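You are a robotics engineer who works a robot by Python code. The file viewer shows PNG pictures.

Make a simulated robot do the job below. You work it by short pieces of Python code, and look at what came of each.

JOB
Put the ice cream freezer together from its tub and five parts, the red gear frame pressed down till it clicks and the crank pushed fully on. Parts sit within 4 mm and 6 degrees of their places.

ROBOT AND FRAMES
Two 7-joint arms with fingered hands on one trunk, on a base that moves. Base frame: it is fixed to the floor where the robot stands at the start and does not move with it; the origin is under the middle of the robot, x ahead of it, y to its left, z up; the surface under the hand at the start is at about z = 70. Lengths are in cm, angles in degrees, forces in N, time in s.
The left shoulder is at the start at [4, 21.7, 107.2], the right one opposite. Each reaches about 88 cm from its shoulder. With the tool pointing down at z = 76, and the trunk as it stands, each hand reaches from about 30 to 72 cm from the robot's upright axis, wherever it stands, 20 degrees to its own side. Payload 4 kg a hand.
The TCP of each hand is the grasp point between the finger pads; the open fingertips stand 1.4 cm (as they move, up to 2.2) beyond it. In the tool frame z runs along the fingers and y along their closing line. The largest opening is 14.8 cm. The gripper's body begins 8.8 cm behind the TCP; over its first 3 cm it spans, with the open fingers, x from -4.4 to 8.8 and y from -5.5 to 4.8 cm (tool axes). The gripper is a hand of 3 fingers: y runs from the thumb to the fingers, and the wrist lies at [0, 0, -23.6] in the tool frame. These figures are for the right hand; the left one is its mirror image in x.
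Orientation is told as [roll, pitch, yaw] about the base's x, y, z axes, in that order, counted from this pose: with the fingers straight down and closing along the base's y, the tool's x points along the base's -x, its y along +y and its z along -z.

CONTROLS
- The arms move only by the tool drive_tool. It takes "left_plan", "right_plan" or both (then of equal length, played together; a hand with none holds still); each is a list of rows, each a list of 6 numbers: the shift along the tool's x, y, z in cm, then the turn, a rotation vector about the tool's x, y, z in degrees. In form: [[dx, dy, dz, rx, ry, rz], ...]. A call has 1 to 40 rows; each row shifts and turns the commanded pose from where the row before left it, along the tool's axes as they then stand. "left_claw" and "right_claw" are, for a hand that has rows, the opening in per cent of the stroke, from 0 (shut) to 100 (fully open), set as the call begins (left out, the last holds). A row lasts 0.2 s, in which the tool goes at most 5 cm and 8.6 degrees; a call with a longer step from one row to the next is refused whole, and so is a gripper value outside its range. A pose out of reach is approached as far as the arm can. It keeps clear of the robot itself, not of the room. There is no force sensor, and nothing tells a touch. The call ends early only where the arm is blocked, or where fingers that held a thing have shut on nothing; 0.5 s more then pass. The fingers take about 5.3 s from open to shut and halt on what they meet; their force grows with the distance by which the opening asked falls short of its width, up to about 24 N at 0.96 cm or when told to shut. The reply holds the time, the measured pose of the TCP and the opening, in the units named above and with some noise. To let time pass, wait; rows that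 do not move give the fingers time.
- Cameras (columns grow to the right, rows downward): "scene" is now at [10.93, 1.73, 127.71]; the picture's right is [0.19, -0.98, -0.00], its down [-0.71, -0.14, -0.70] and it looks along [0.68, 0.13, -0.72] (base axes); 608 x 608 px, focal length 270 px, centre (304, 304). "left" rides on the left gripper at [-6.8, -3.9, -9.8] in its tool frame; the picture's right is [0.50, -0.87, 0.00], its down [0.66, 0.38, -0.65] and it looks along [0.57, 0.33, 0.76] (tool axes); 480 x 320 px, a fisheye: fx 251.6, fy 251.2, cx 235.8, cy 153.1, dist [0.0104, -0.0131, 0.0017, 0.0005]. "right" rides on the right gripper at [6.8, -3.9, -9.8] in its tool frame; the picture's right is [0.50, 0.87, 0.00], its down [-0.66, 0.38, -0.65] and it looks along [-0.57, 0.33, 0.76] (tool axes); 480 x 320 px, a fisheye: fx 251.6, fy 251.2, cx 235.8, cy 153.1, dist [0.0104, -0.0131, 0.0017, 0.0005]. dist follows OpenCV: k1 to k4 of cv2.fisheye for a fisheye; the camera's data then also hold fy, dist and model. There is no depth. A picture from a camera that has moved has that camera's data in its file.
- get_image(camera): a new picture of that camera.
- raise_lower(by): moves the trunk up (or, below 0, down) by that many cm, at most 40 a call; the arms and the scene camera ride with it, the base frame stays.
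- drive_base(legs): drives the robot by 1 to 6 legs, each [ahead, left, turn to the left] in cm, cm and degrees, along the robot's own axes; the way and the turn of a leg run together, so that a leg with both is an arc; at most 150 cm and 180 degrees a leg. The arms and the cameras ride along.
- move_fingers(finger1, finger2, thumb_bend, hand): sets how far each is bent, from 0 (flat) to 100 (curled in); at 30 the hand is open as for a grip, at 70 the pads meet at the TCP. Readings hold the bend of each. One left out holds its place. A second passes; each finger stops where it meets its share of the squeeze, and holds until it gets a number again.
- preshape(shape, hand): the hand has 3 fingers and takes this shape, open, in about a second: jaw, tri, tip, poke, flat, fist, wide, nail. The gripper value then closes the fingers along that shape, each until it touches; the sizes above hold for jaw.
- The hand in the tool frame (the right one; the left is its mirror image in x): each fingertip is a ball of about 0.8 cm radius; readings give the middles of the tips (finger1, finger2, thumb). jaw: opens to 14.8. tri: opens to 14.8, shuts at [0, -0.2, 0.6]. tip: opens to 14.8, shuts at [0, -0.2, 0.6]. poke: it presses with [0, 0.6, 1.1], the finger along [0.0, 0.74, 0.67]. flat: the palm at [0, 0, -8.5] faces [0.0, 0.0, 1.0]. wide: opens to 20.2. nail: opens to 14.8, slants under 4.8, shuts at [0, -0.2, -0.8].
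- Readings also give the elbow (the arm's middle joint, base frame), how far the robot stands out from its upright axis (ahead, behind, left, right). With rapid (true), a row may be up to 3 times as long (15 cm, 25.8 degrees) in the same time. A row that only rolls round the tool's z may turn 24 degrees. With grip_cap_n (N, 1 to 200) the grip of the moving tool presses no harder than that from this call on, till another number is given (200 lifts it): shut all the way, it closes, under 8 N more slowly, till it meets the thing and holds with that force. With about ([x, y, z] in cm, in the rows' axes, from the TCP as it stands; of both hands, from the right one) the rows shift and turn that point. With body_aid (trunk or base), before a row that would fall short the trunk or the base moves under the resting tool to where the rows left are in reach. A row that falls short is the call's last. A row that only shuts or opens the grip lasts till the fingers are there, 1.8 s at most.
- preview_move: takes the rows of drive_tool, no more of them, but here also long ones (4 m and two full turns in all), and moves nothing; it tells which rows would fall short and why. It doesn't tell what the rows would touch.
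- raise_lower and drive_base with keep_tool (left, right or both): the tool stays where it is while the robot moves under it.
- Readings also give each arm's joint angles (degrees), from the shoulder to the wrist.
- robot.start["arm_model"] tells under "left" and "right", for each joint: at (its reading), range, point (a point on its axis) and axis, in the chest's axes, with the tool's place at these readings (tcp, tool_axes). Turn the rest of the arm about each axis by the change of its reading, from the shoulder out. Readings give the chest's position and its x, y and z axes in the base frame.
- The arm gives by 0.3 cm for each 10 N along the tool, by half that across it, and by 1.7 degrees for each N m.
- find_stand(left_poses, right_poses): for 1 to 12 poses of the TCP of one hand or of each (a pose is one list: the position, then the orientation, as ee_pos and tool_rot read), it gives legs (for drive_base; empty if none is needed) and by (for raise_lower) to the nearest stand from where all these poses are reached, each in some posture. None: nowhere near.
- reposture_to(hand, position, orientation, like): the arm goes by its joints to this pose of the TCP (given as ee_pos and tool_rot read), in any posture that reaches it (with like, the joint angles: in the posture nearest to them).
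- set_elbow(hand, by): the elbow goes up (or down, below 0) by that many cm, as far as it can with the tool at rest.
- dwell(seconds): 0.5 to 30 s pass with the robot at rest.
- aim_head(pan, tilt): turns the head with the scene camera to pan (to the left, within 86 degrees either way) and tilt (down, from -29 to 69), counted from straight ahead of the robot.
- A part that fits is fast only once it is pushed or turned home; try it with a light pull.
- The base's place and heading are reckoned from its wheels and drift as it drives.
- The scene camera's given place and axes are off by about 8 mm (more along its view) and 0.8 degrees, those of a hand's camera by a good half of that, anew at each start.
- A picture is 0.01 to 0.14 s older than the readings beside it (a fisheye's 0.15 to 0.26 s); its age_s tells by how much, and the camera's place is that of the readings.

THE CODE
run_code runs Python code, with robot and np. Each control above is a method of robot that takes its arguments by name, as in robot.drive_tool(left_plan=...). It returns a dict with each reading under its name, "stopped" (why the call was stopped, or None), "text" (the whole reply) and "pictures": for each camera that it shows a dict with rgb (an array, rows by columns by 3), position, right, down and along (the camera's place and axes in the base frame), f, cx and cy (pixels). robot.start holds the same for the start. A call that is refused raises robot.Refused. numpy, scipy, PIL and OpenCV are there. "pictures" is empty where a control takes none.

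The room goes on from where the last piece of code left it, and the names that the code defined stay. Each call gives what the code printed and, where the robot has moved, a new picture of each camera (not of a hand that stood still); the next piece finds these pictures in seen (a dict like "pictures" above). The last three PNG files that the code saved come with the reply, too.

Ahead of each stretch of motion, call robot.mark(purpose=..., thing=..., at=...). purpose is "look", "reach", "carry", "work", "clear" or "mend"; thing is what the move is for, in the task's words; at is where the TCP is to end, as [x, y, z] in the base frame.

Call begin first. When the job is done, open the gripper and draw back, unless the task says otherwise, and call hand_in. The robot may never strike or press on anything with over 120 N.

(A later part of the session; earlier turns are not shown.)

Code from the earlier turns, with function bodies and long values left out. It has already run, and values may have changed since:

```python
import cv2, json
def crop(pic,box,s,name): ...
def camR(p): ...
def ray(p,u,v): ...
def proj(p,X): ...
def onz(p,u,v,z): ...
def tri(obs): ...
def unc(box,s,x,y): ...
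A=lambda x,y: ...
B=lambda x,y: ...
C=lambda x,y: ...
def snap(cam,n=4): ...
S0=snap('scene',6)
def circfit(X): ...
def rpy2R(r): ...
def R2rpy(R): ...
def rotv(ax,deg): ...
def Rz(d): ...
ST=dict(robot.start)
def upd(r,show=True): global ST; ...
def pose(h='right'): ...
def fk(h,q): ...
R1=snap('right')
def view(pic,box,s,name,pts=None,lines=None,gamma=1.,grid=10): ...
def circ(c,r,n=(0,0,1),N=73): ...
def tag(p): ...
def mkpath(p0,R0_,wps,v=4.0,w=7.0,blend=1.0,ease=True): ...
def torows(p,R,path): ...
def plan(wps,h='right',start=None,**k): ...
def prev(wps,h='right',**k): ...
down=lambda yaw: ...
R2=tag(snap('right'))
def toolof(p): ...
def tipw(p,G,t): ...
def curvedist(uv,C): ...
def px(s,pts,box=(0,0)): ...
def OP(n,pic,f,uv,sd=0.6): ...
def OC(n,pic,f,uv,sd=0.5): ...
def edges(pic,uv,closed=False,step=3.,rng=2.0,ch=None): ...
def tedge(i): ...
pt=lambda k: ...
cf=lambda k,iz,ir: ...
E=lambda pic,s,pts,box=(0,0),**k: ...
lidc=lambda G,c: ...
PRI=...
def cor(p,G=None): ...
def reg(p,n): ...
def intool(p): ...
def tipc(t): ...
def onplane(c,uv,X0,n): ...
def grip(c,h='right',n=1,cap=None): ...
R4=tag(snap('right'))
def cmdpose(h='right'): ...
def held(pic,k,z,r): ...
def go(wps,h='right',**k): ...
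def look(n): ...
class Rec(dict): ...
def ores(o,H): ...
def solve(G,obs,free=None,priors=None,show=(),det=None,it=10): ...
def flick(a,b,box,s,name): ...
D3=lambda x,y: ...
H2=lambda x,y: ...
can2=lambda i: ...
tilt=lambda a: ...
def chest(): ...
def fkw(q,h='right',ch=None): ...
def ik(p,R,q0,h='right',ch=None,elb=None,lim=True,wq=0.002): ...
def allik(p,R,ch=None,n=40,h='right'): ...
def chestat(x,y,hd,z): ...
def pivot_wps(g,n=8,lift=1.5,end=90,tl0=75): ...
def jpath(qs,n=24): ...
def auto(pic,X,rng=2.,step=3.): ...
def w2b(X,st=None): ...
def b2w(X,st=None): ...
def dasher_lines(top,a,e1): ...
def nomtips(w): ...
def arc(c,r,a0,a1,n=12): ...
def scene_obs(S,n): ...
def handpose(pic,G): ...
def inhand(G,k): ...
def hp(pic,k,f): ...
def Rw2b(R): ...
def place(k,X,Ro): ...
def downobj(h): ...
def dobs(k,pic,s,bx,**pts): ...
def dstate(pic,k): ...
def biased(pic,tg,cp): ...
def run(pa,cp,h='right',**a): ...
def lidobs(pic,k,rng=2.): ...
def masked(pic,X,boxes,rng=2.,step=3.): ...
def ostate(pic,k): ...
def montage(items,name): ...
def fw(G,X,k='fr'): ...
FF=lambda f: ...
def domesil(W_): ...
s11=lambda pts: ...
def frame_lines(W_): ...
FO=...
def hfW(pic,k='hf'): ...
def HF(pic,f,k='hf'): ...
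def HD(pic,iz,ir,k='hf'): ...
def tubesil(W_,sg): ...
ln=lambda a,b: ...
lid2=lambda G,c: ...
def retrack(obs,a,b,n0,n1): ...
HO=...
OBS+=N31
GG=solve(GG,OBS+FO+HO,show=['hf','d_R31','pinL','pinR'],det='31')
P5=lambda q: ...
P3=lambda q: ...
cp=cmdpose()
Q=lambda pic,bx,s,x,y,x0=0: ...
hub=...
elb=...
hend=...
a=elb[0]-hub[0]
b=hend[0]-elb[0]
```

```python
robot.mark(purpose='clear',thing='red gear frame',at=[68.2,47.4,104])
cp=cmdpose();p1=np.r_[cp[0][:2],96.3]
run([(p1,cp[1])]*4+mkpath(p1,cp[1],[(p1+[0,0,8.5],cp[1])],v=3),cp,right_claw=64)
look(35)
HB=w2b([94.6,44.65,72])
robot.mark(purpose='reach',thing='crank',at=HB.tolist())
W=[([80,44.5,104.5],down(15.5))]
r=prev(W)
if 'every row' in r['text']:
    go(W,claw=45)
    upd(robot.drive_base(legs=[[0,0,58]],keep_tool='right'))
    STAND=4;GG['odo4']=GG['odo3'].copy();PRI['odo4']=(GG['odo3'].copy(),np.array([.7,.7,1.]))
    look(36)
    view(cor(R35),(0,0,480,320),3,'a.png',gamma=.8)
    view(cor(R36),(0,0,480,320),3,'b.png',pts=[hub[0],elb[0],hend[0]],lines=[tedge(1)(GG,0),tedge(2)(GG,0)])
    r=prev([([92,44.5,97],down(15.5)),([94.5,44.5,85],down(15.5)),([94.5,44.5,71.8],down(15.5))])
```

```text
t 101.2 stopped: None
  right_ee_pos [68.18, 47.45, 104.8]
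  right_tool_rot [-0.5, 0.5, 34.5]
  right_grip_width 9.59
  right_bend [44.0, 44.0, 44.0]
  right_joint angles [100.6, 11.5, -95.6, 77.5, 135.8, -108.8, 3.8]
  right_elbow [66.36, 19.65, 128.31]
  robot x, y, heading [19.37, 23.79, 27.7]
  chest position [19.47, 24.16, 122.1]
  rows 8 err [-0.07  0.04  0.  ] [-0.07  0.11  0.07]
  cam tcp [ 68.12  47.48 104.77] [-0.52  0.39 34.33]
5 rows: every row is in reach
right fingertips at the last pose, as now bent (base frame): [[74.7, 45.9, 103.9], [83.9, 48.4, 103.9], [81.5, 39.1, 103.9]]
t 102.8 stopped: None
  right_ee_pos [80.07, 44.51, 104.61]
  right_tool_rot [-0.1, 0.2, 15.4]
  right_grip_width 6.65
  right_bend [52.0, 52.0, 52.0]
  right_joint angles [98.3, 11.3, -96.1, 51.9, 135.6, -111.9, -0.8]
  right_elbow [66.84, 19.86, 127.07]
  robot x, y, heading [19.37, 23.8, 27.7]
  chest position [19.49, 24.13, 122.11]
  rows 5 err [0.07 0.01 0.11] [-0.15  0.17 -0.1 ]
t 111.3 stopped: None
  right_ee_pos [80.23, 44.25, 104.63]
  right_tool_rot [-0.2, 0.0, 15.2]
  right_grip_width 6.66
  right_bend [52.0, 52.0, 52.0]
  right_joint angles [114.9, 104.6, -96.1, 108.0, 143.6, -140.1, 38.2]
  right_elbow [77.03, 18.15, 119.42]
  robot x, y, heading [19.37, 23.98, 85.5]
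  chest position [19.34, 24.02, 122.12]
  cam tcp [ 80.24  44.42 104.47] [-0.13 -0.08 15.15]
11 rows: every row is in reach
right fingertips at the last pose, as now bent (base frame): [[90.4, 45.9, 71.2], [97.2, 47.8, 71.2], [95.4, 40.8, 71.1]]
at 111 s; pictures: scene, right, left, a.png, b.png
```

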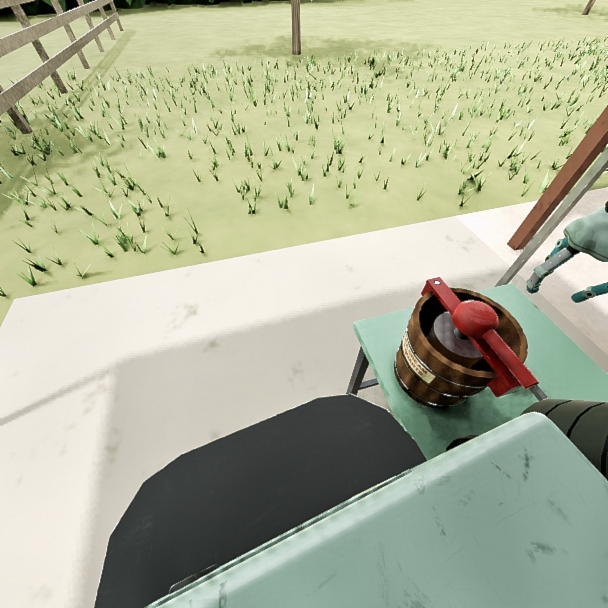

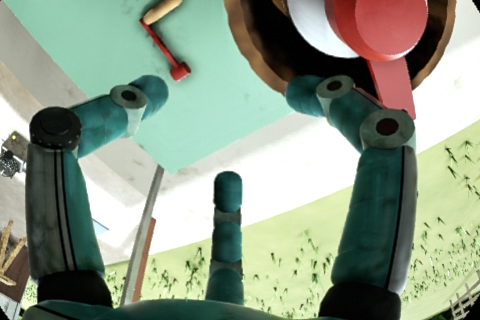

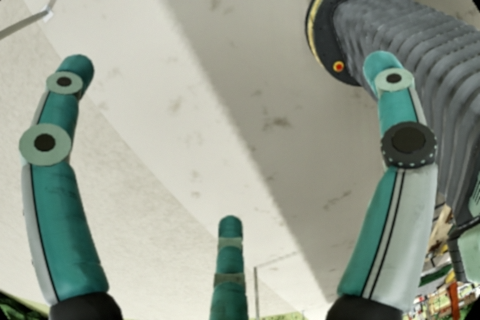

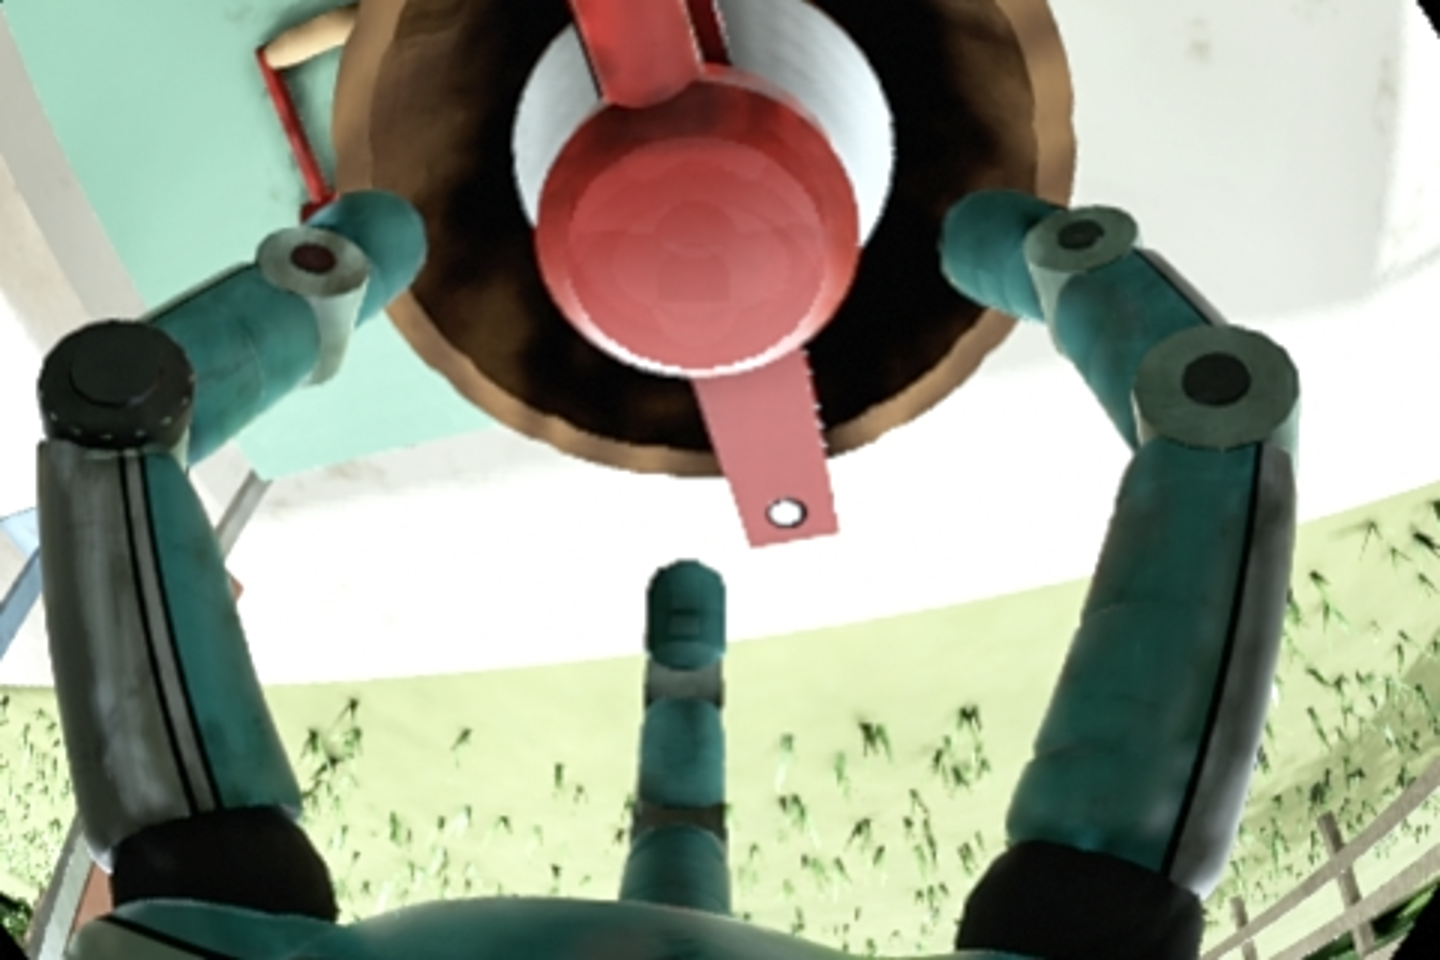

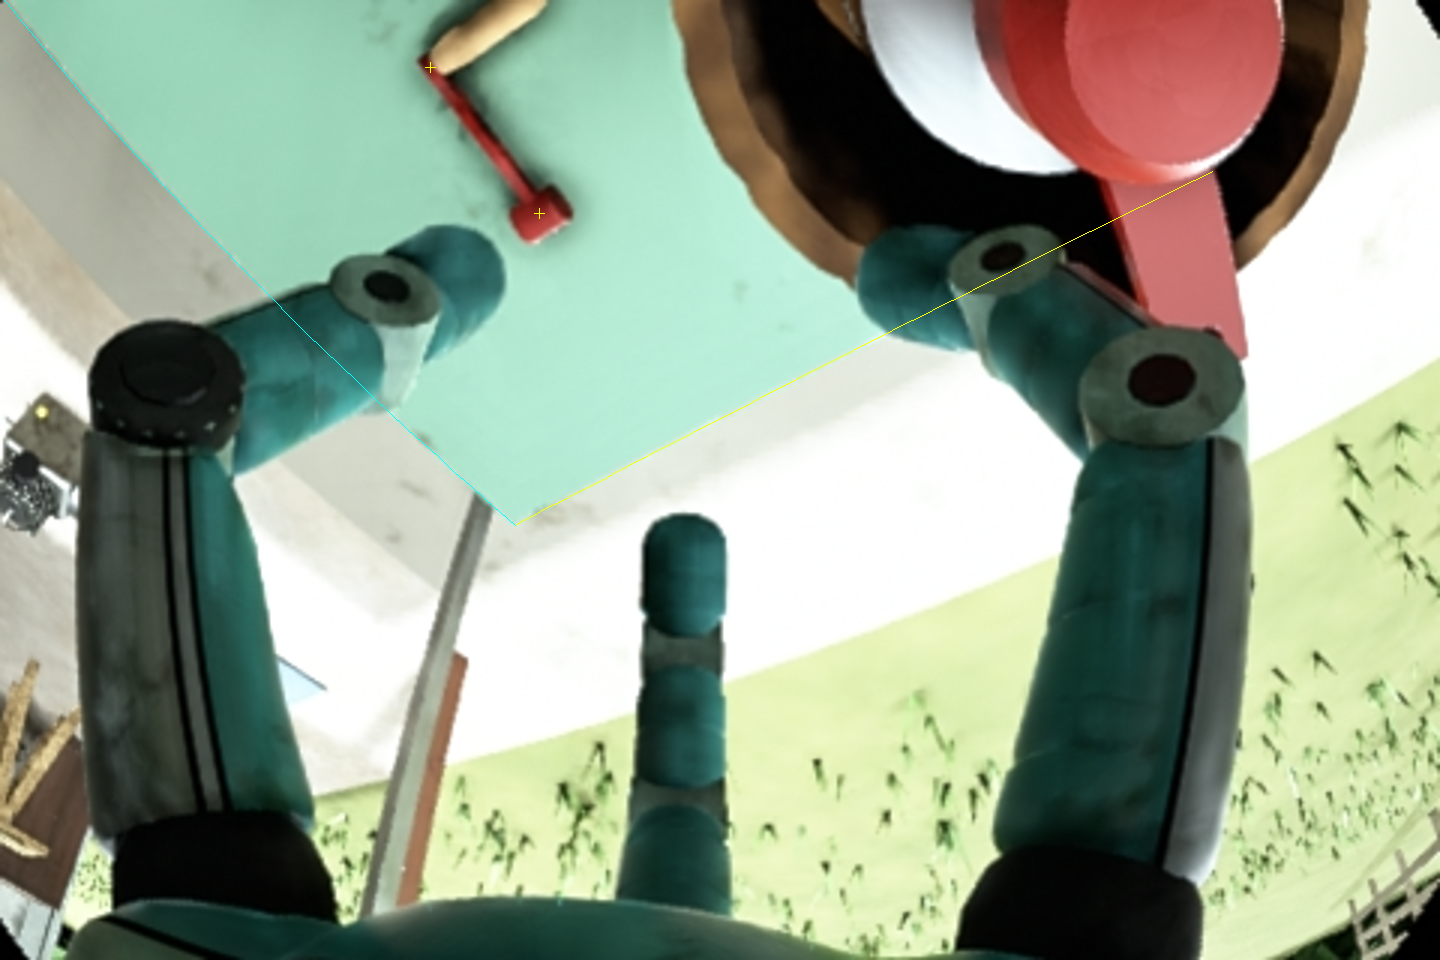

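```python
HB=w2b([94.55,44.72,77])
go([([92,44.5,98],down(15.5)),([HB[0],HB[1],86],down(15.5)),(HB,down(15.5))],blend=1.5)
look(37)
view(cor(R37),(0,0,480,320),3,'a.png',pts=[hub[0],elb[0],hend[0]],lines=[tedge(1)(GG,0),tedge(2)(GG,0)])
view(cor(R37),(140,0,290,130),8,'b.png',gamma=.7)
```

```text
t 114.3 stopped: None
  right_ee_pos [94.6, 44.68, 77.01]
  right_tool_rot [-0.2, 0.0, 15.2]
  right_grip_width 6.66
  right_bend [52.0, 52.0, 52.0]
  right_joint angles [70.6, 81.0, -123.5, 53.1, 140.6, -56.2, -45.5]
  right_elbow [77.08, 30.43, 117.87]
  robot x, y, heading [19.37, 23.98, 85.5]
  chest position [19.37, 24.05, 122.08]
  rows 10 err [0.06 0.16 0.01] [-0.19 -0.05 -0.3 ]
  cam tcp [94.85 44.58 76.91] [-0.02 -0.12 15.27]
at 114 s; pictures: scene, right, a.png, b.png
```

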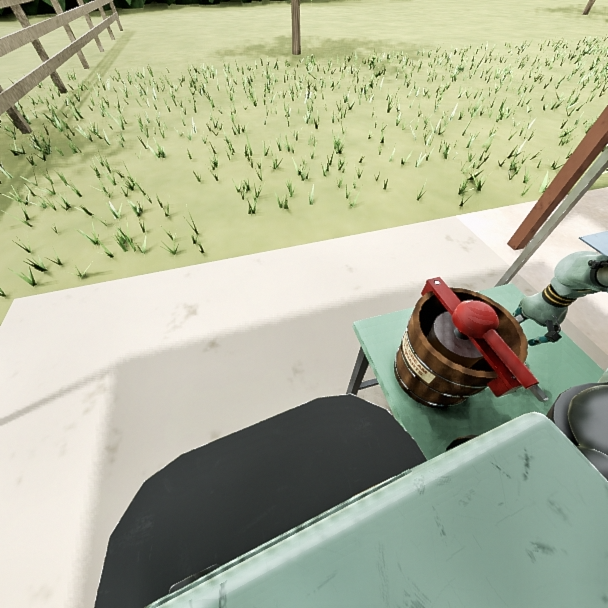

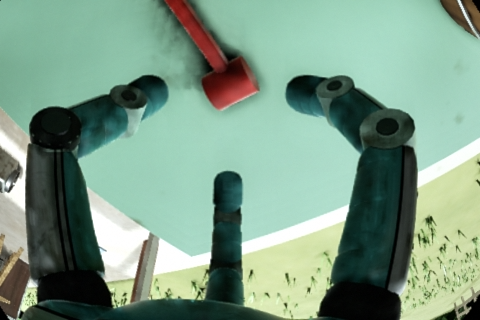

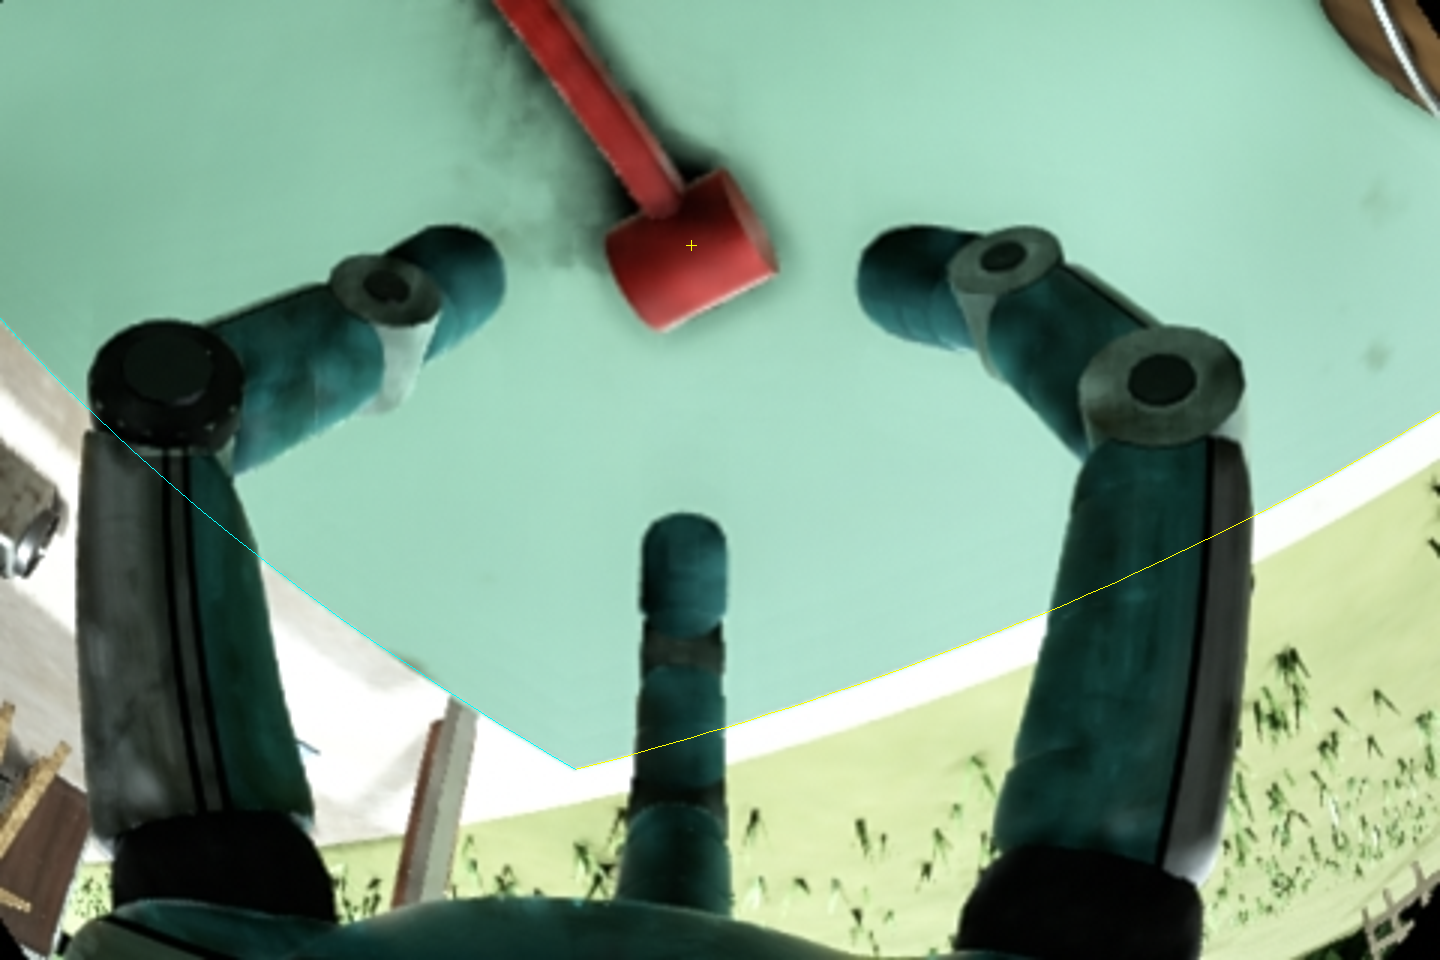

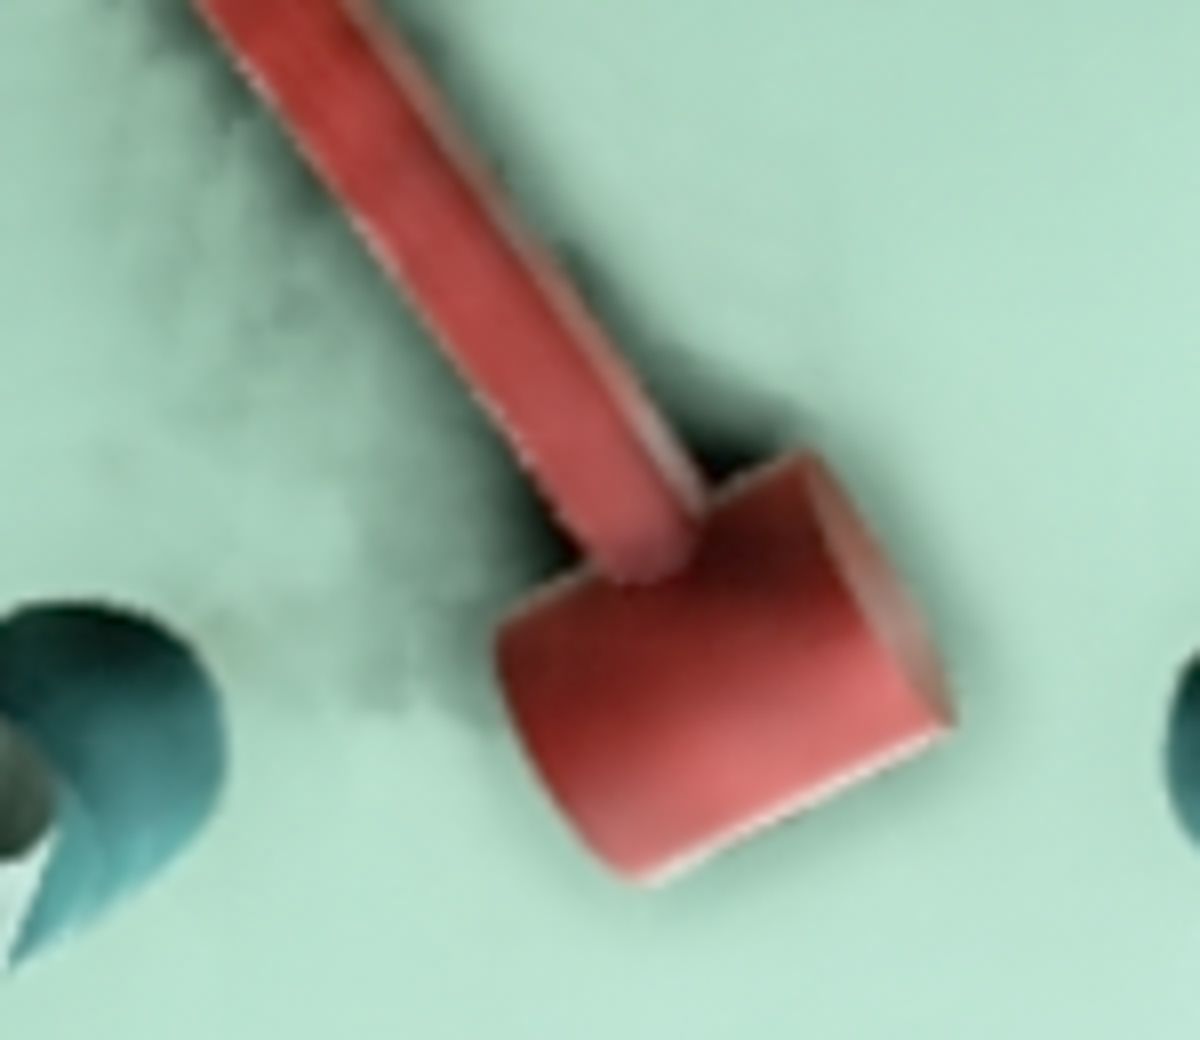

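```python
b37=(140,0)
GG['ck']=np.array([94.6,44.65,71.3,-14.5]);GG['cm']=np.array([1.35,1.5,1.5,.42,.8,11.4,7.7])  # r, front, back, half thick, half height, arm, handle
PRI['cm']=(GG['cm'].copy(),np.array([.5,.5,.5,.3,.15,.5,.5]))
cw=lambda G,X:fw(G,X,'ck')
def hubsil(W_):
    def f(G,c):
        m=G['cm'];X=W_(G,np.r_[circ([m[1],0,0],m[0],[1,0,0],49)[:-1],circ([-m[2],0,0],m[0],[1,0,0],49)[:-1]])
        i=cv2.convexHull(proj(c,X).astype(np.float32),returnPoints=False).ravel();return X[np.r_[i,i[0]]]
    return f
armedge=lambda W_,sx,sz:(lambda G,c:W_(G,np.linspace([sx*G['cm'][3],0,sz*G['cm'][4]],[sx*G['cm'][3],-13,sz*G['cm'][4]],14)))
CF=lambda W_,f:(lambda G,c:W_(G,f(G['cm'])))
KO=[dict(n='ck z',k='f',pic=R37,f=lambda G,c:G['ck'][2]-G['cm'][0]-G['table'][5],w=20),
 OC('k hub R37',R37,hubsil(cw),np.r_[E(R37,8,[(580,572),(510,617)],b37,rng=1.2,step=1.5),E(R37,8,[(496,650),(510,720),(550,800),(605,865)],b37,rng=1.2,step=1.5),E(R37,8,[(680,872),(810,808),(940,740)],b37,rng=1.,step=1.5),E(R37,8,[(945,680),(895,575),(830,475)],b37,rng=1.2,step=1.5),E(R37,8,[(790,452),(720,488)],b37,rng=1.2,step=1.5)],.35),
 OC('k back R37',R37,CF(cw,lambda m:circ([-m[2],0,0],m[0],[1,0,0])),E(R37,8,[(805,490),(830,565),(865,635)],b37,rng=1.2)),
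 OC('k armF R37',R37,armedge(cw,1,1),E(R37,8,[(198,10),(385,262),(570,535)],b37,rng=1.2)),OC('k armB R37',R37,armedge(cw,-1,1),E(R37,8,[(340,10),(520,255),(680,500)],b37,rng=1.2)),
 OC('k armBb R37',R37,armedge(cw,-1,-1),E(R37,8,[(378,10),(550,245),(695,465)],b37,rng=1.2))]
for pic,bx,s,x0,h_,e_,n_ in [(R10,(275,110),10,0,(472,622),(135,385),(410,145)),(R2,(145,140),10,0,(162,458),(145,160),(463,188)),(S11,(110,320),12,550,(710,252),(1185,145),(1180,393)),(R36,(0,0),3,0,(541,214),(430,69),None),(R1,(92,25),9,0,None,(88,222),(310,95))]:
    for nm,q,f in [('hub',h_,lambda m:[(m[1]-m[2])/2,0,0]),('elb',e_,lambda m:[0,-m[5],0]),('end',n_,lambda m:[-m[6],-m[5],0])]:
        if q:KO.append(OP('k %s %s'%(nm,pic['id']),pic,CF(cw,f),px(s,[(q[0]-x0,q[1])],bx),1))
OBS+=[OC('t R37 far',R37,tedge(2),np.r_[E(R37,3,[(3,323),(85,408)]),E(R37,3,[(265,558),(390,652)]),E(R37,3,[(490,716),(565,762)])],1),OC('t R37 left',R37,tedge(1),np.r_[E(R37,3,[(735,726),(890,675),(1040,616)]),E(R37,3,[(1262,512),(1432,418)])],1),
 OC('t R36 far',R36,tedge(2),np.r_[E(R36,3,[(10,8),(140,158),(268,297)]),E(R36,3,[(395,420),(470,486)])],1),OC('t R36 left',R36,tedge(1),E(R36,3,[(530,518),(700,428),(880,338)]),1),
 OC('tubo R36',R36,cf('tub',2,3),np.r_[E(R36,3,[(673,8),(690,90),(730,170),(785,240),(850,290)]),E(R36,3,[(1245,267),(1310,200),(1350,110),(1368,10)])],.8),
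 OC('lid2 R36',R36,lid2,E(R36,3,[(861,8),(875,65),(925,128),(995,165),(1065,174)]))]
GG=solve(GG,OBS+FO+HO+KO,show=['ck','cm','odo4','d_R37'],det='^k |36|37')
def crank_lines(W_):
    m=GG['cm'];return [W_(GG,x) for x in [circ([m[1],0,0],m[0],[1,0,0]),circ([-m[2],0,0],m[0],[1,0,0]),np.linspace([m[3],0,m[4]],[m[3],-12,m[4]],10),np.linspace([-m[3],0,m[4]],[-m[3],-12,m[4]],10),np.linspace([0,-m[5],0],[-m[6],-m[5],0],5)]]
view(cor(R37),(140,0,290,130),8,'b.png',gamma=.7,lines=crank_lines(cw))
o,R=handpose(R37,GG);print(o,R2rpy(R),cmdpose()[0])
```

```text
ck [ 94.51  44.76  71.18 -13.64] +- [0.09 0.11 0.09 0.29]
cm [ 1.35  1.61  1.33  0.44  0.46 11.48  7.87] +- [0.01 0.03 0.02 0.01 0.03 0.12 0.15]
odo4 [ 0.14 -0.07  0.28] +- [0.14 0.14 0.18]
d_R37 [ 0.01 -0.01 -0.   -0.01  0.02 -0.  ] +- [0.06 0.06 0.06 0.08 0.08 0.1 ]
   t R37 far        n=38 mean -0.02 rms 0.27 
   t R37 left       n=57 mean 0.01 rms 0.09 
   t R36 far        n=54 mean 0.01 rms 0.38 
   t R36 left       n=43 mean -0.25 rms 0.43 
   tubo R36         n=69 mean 0.08 rms 0.48 
   lid2 R36         n=32 mean -0.00 rms 0.14 
   k hub R37        n=72 mean -0.04 rms 0.42 
   k back R37       n=6 mean -0.08 rms 0.15 
   k armF R37       n=26 mean -0.01 rms 0.21 
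   k armB R37       n=24 mean -0.06 rms 0.11 
   k armBb R37      n=18 mean 0.03 rms 0.35 
   k hub R10        n=2 mean 0.12 rms 0.59 [ 0.7  -0.46]
   k elb R10        n=2 mean 0.50 rms 0.59 [0.82 0.17]
   k end R10        n=2 mean 0.16 rms 0.41 [ 0.53 -0.22]
   k hub R2         n=2 mean 0.33 rms 0.33 [0.33 0.33]
   k elb R2         n=2 mean -0.09 rms 0.20 [ 0.09 -0.26]
   k end R2         n=2 mean 0.25 rms 0.65 [-0.36  0.85]
   k hub S11        n=2 mean 0.07 rms 0.24 [-0.16  0.3 ]
   k elb S11        n=2 mean -0.43 rms 0.46 [-0.24 -0.61]
   k end S11        n=2 mean 0.18 rms 0.25 [0.35 0.01]
   k hub R36        n=2 mean -0.20 rms 0.44 [-0.59  0.2 ]
   k elb R36        n=2 mean -0.33 rms 0.33 [-0.32 -0.33]
   k elb R1         n=2 mean -0.32 rms 0.32 [-0.28 -0.36]
   k end R1         n=2 mean 0.01 rms 0.44 [-0.44  0.45]
[94.82 44.76 76.91] [-0.03 -0.1  15.55] [94.51 44.5  76.98]
at 114 s; pictures: scene, b.png
```

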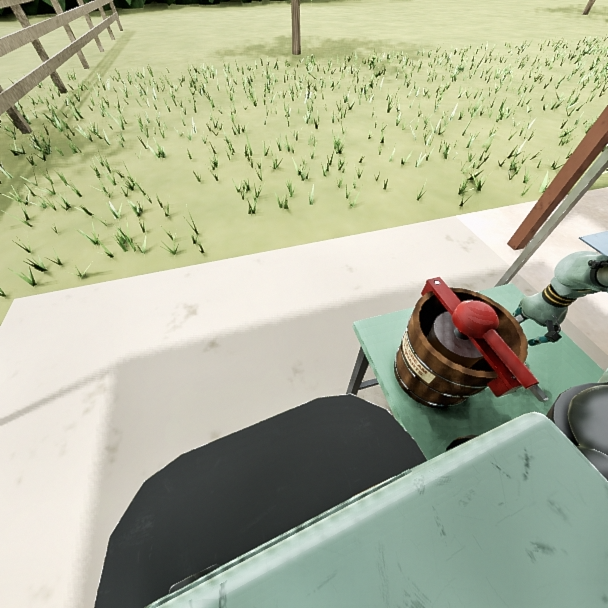

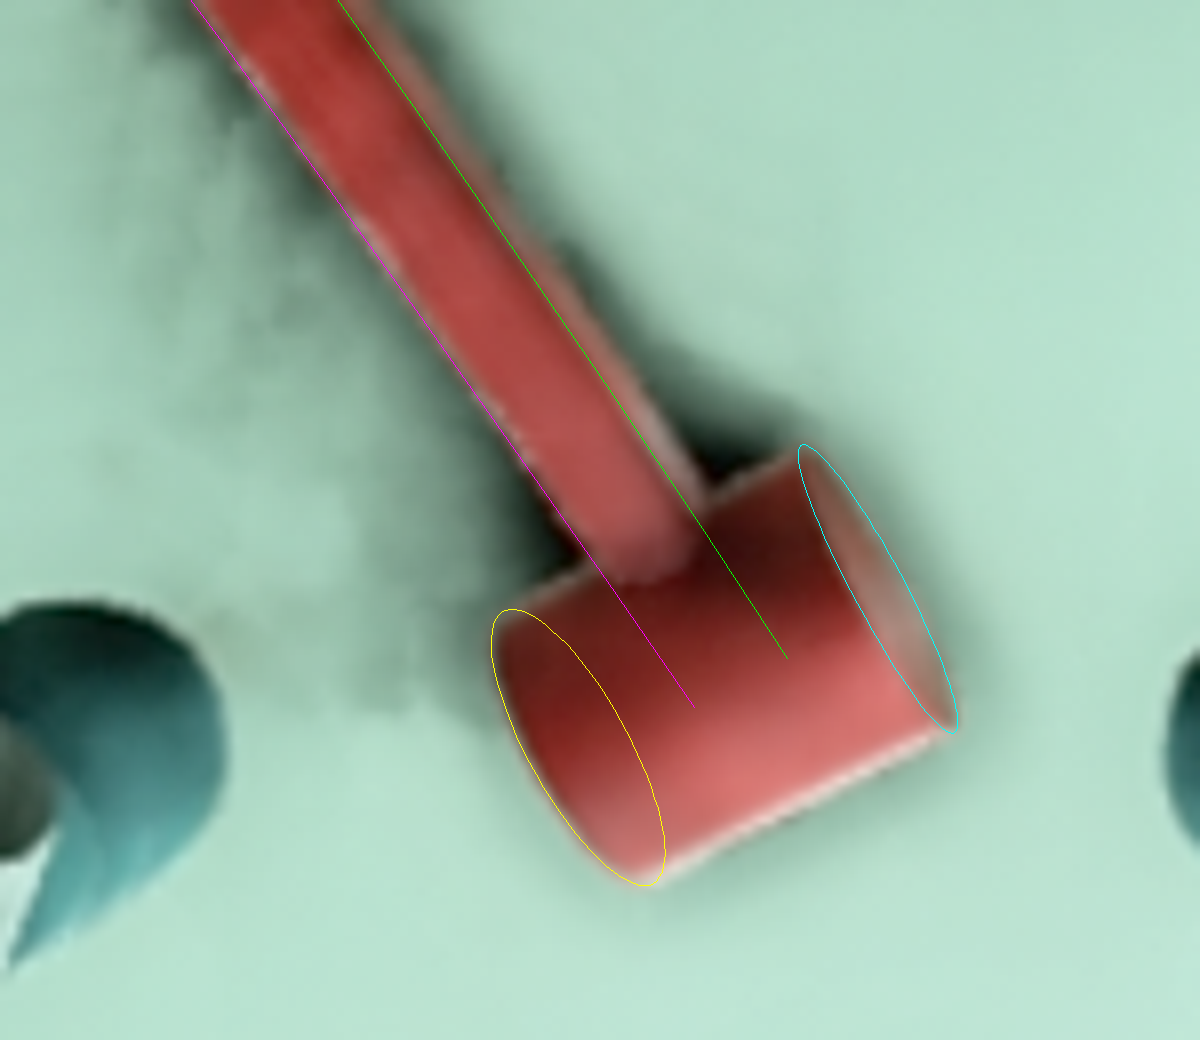

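```python
cp=cmdpose()
tg=biased(R37,(w2b(cw(GG,[-.05,0,.62])),Rw2b(down(GG['ck'][3]+30))),cp);print(tg[0])
go([tg],v=2,claw=36,start=cp)
look(38)
view(cor(R38),(100,20,360,200),5,'a.png',gamma=.7,lines=crank_lines(cw))
c=cor(intool(R38));print(ST['right_fingertips'])
```

```text
[94.16 44.5  71.87]
t 115.6 stopped: None
  right_ee_pos [94.19, 44.46, 71.87]
  right_tool_rot [-0.1, 0.1, 16.2]
  right_grip_width 5.32
  right_bend [56.0, 56.0, 55.0]
  right_joint angles [50.7, 74.5, -109.6, 44.1, 146.6, -53.1, -53.2]
  right_elbow [76.27, 32.67, 113.46]
  robot x, y, heading [19.37, 23.99, 85.5]
  chest position [19.36, 24.06, 122.15]
  rows 4 err [ 0.03 -0.04 -0.  ] [-0.12 -0.04 -0.11]
  cam tcp [94.11 44.39 71.73] [-0.09  0.04 16.26]
[[3.07, 1.65, 0.54], [-2.97, 1.76, 0.63], [-0.01, -3.42, 0.53]]
at 116 s; pictures: scene, right, a.png
```

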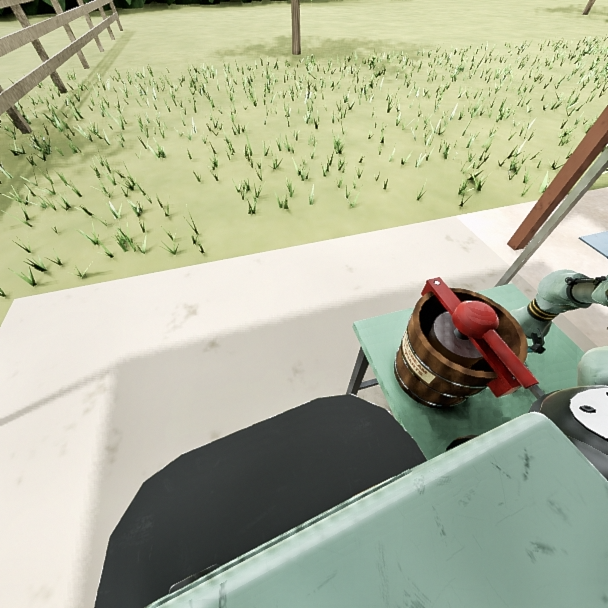

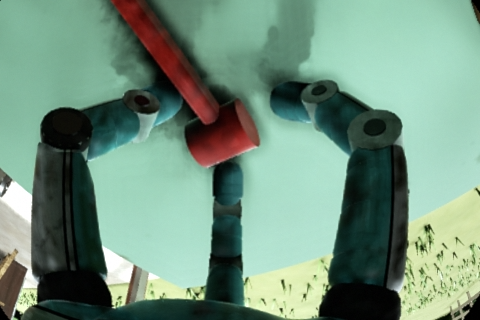

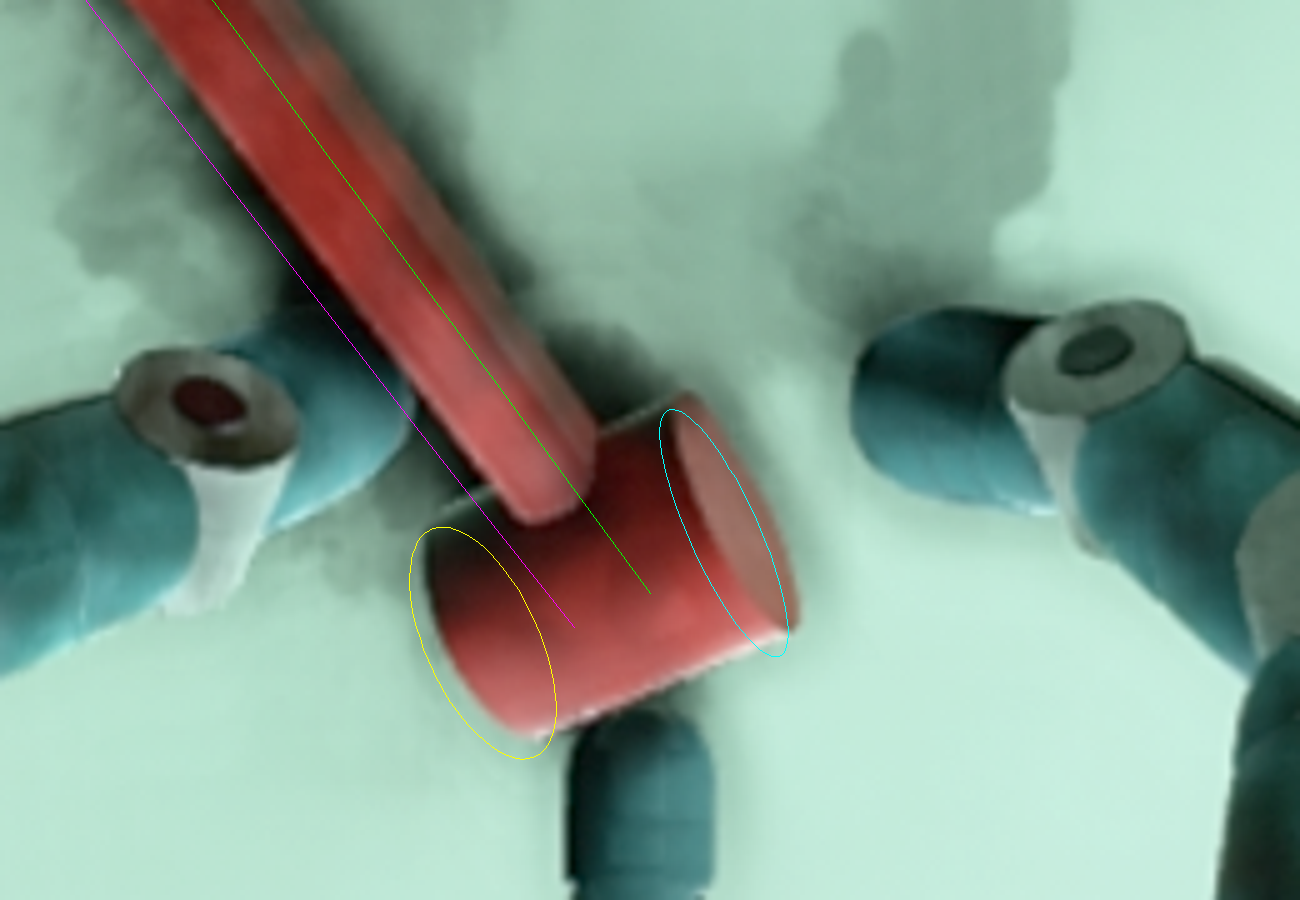

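```python
b38=(100,20)
o,R=handpose(R38,GG);t=R.T@(GG['ck'][:3]-o);M=R.T@downobj(GG['ck'][3])
GG['hk']=np.r_[t,0,0,np.degrees(np.arctan2(M[1,0],M[0,0]))];print(GG['hk']);PRI['hk']=(GG['hk'].copy(),np.array([1,1,.15,.5,.5,5]))
Wk=hfW(R38,'hk')
K38=[OC('k hub R38',R38,hubsil(Wk),np.r_[E(R38,5,[(426,560),(438,625),(465,685),(505,727)],b38,rng=1.5,step=1.5),E(R38,5,[(550,733),(670,688),(785,643)],b38,rng=1.,step=1.5),E(R38,5,[(800,600),(780,520),(745,450),(710,405)],b38,rng=1.5,step=1.5),E(R38,5,[(672,398),(605,428)],b38,rng=1.5,step=1.5)],.35),
 OC('k back R38',R38,CF(Wk,lambda m:circ([-m[2],0,0],m[0],[1,0,0])),E(R38,5,[(678,430),(695,495),(730,570)],b38,rng=1.5)),
 OC('k armF R38',R38,armedge(Wk,1,1),E(R38,5,[(135,10),(330,265),(490,475)],b38,rng=1.5)),OC('k armBb R38',R38,armedge(Wk,-1,-1),E(R38,5,[(300,10),(445,200),(575,385)],b38,rng=1.5))]
GG=solve(GG,K38,free=['hk'],show=['hk'],det='38')
t,M=inhand(GG,'hk');s0=M.T@(np.array([0,0,.6])-t);print('hand centre in crank frame',s0)
view(cor(R38),(100,20,360,200),5,'a.png',gamma=.7,lines=crank_lines(Wk))
```

```text
[  -0.47    0.04    0.55    0.      0.   -149.82]
hk [  -0.3     0.07    0.72    0.09   -0.39 -149.7 ] +- [0.03 0.02 0.04 0.38 0.34 0.21]
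   k hub R38        n=84 mean -0.06 rms 0.43 
   k back R38       n=9 mean -0.10 rms 0.14 
   k armF R38       n=39 mean -0.13 rms 0.20 
   k armBb R38      n=27 mean 0.21 rms 0.31 
hand centre in crank frame [-0.22  0.21 -0.12]
at 116 s; pictures: a.png
```

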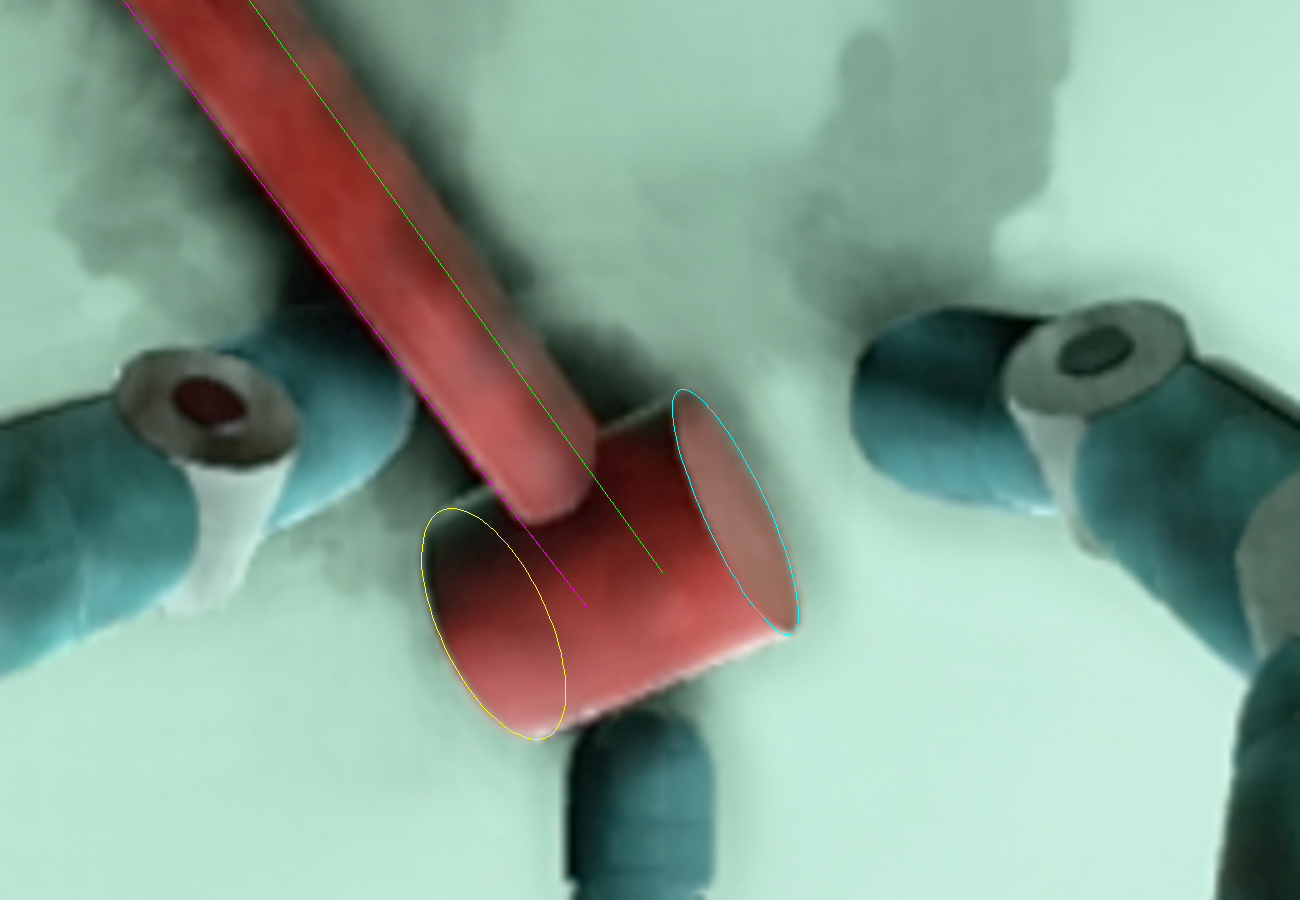

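```python
r=upd(robot.drive_tool(right_plan=[[-.24,.07,.12,0,0,0]]+[[0]*6]*7,right_claw=0));print(r['right_fingertips'])
look(39)
view(cor(R39),(100,20,360,200),5,'a.png',gamma=.7,lines=crank_lines(Wk))
```

```text
t 117.8 stopped: None
  right_ee_pos [94.39, 44.55, 71.71]
  right_tool_rot [-0.2, 0.1, 16.4]
  right_grip_width 2.22
  right_bend [64.0, 64.0, 65.0]
  right_joint angles [50.0, 73.7, -109.1, 42.2, 147.8, -53.8, -54.1]
  right_elbow [76.13, 32.98, 112.86]
  robot x, y, heading [19.37, 23.99, 85.5]
  chest position [19.37, 24.05, 122.15]
[[1.53, 1.13, 0.47], [-1.64, 1.05, 0.51], [0.0, -1.62, 0.54]]
  cam tcp [94.43 44.46 71.56] [-0.16  0.09 16.31]
at 118 s; pictures: scene, right, a.png
```

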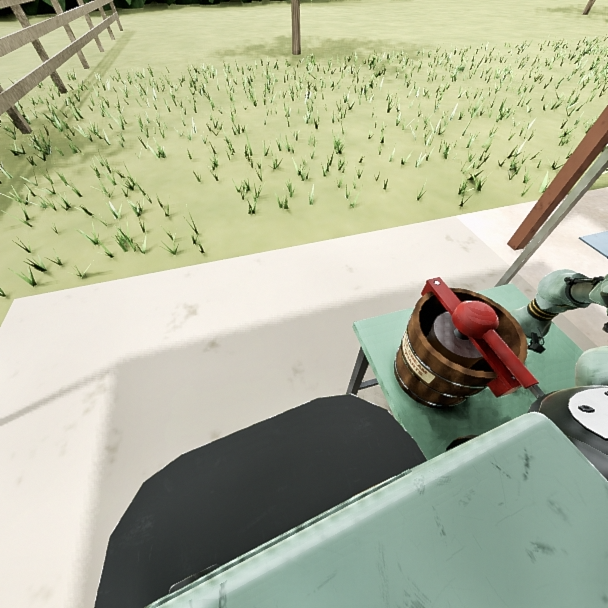

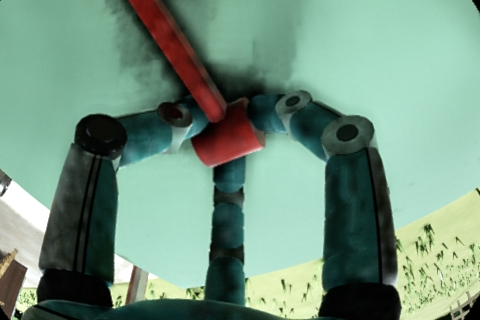

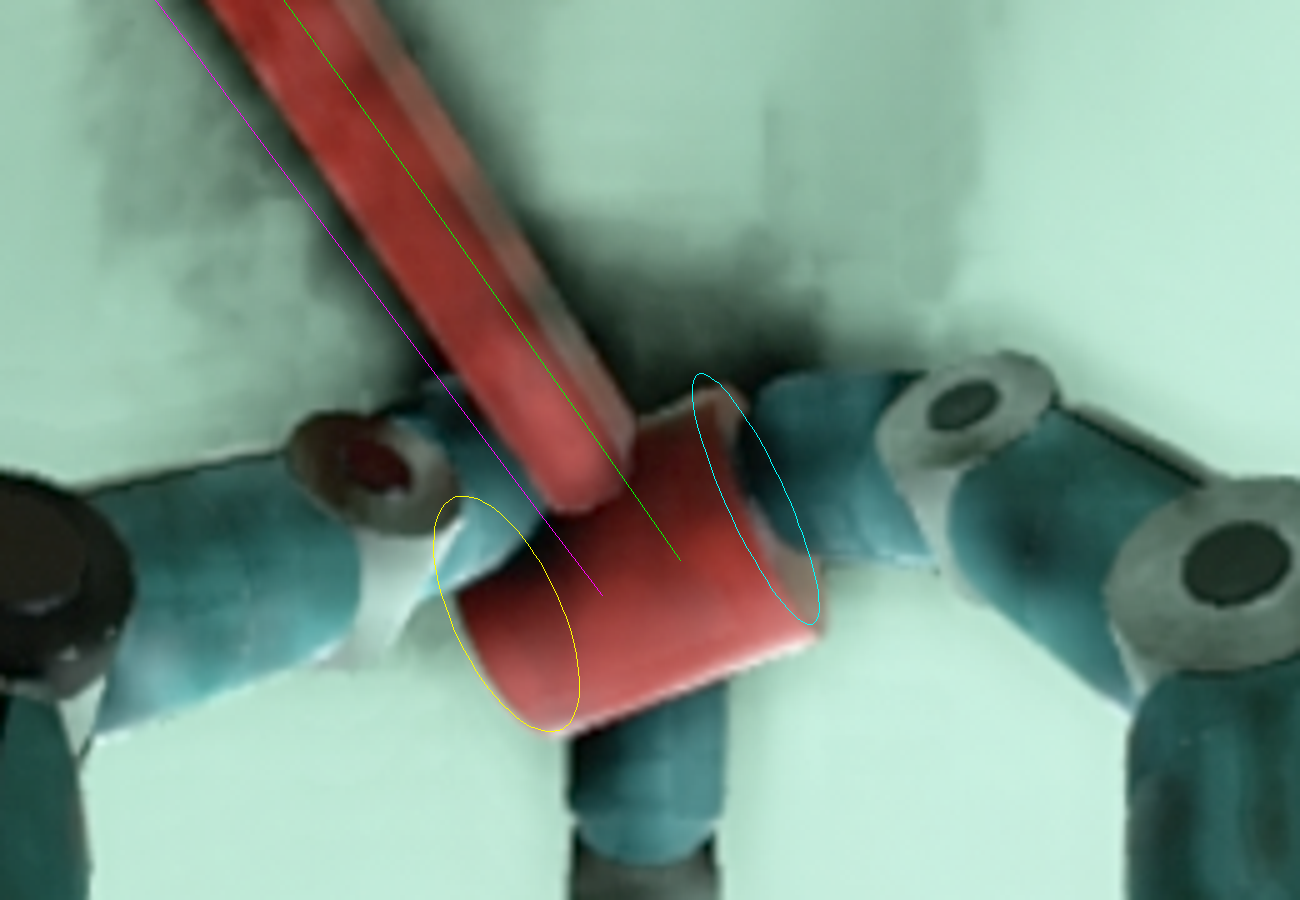

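```python
robot.mark(purpose='carry',thing='crank',at=[65.0,31.4,97.4])
cp=cmdpose()
run([(cp[0]+[0,0,z],cp[1]) for z in (.5,1.5,3.5)],cp)
look(40);print(ST['right_fingertips'])
flick(R39,R40,(100,0,360,200),5,'a.png')
W=[([92,39,88],down(30)),([74,24,97.4],down(109))]
r=prev(W)
```

```text
t 119.0 stopped: None
  right_ee_pos [94.43, 44.53, 75.26]
  right_tool_rot [0.0, -0.1, 16.2]
  right_grip_width 2.16
  right_bend [65.0, 65.0, 65.0]
  right_joint angles [57.1, 79.7, -109.4, 51.1, 138.9, -55.7, -46.7]
  right_elbow [77.01, 30.6, 116.22]
  robot x, y, heading [19.37, 23.98, 85.5]
  chest position [19.37, 24.05, 122.15]
  rows 3 err [ 0.11 -0.08 -0.01] [ 0.05 -0.21 -0.12]
  cam tcp [94.35 44.67 75.27] [-0.02 -0.12 16.22]
[[1.62, 1.06, 0.51], [-1.57, 1.13, 0.52], [0.03, -1.7, 0.57]]
16 rows: every row is in reach
right fingertips at the last pose, as now bent (base frame): [[73.7, 22.2, 97.0], [72.5, 25.2, 97.1], [75.7, 24.6, 96.9]]
at 119 s; pictures: scene, right, a.png
```

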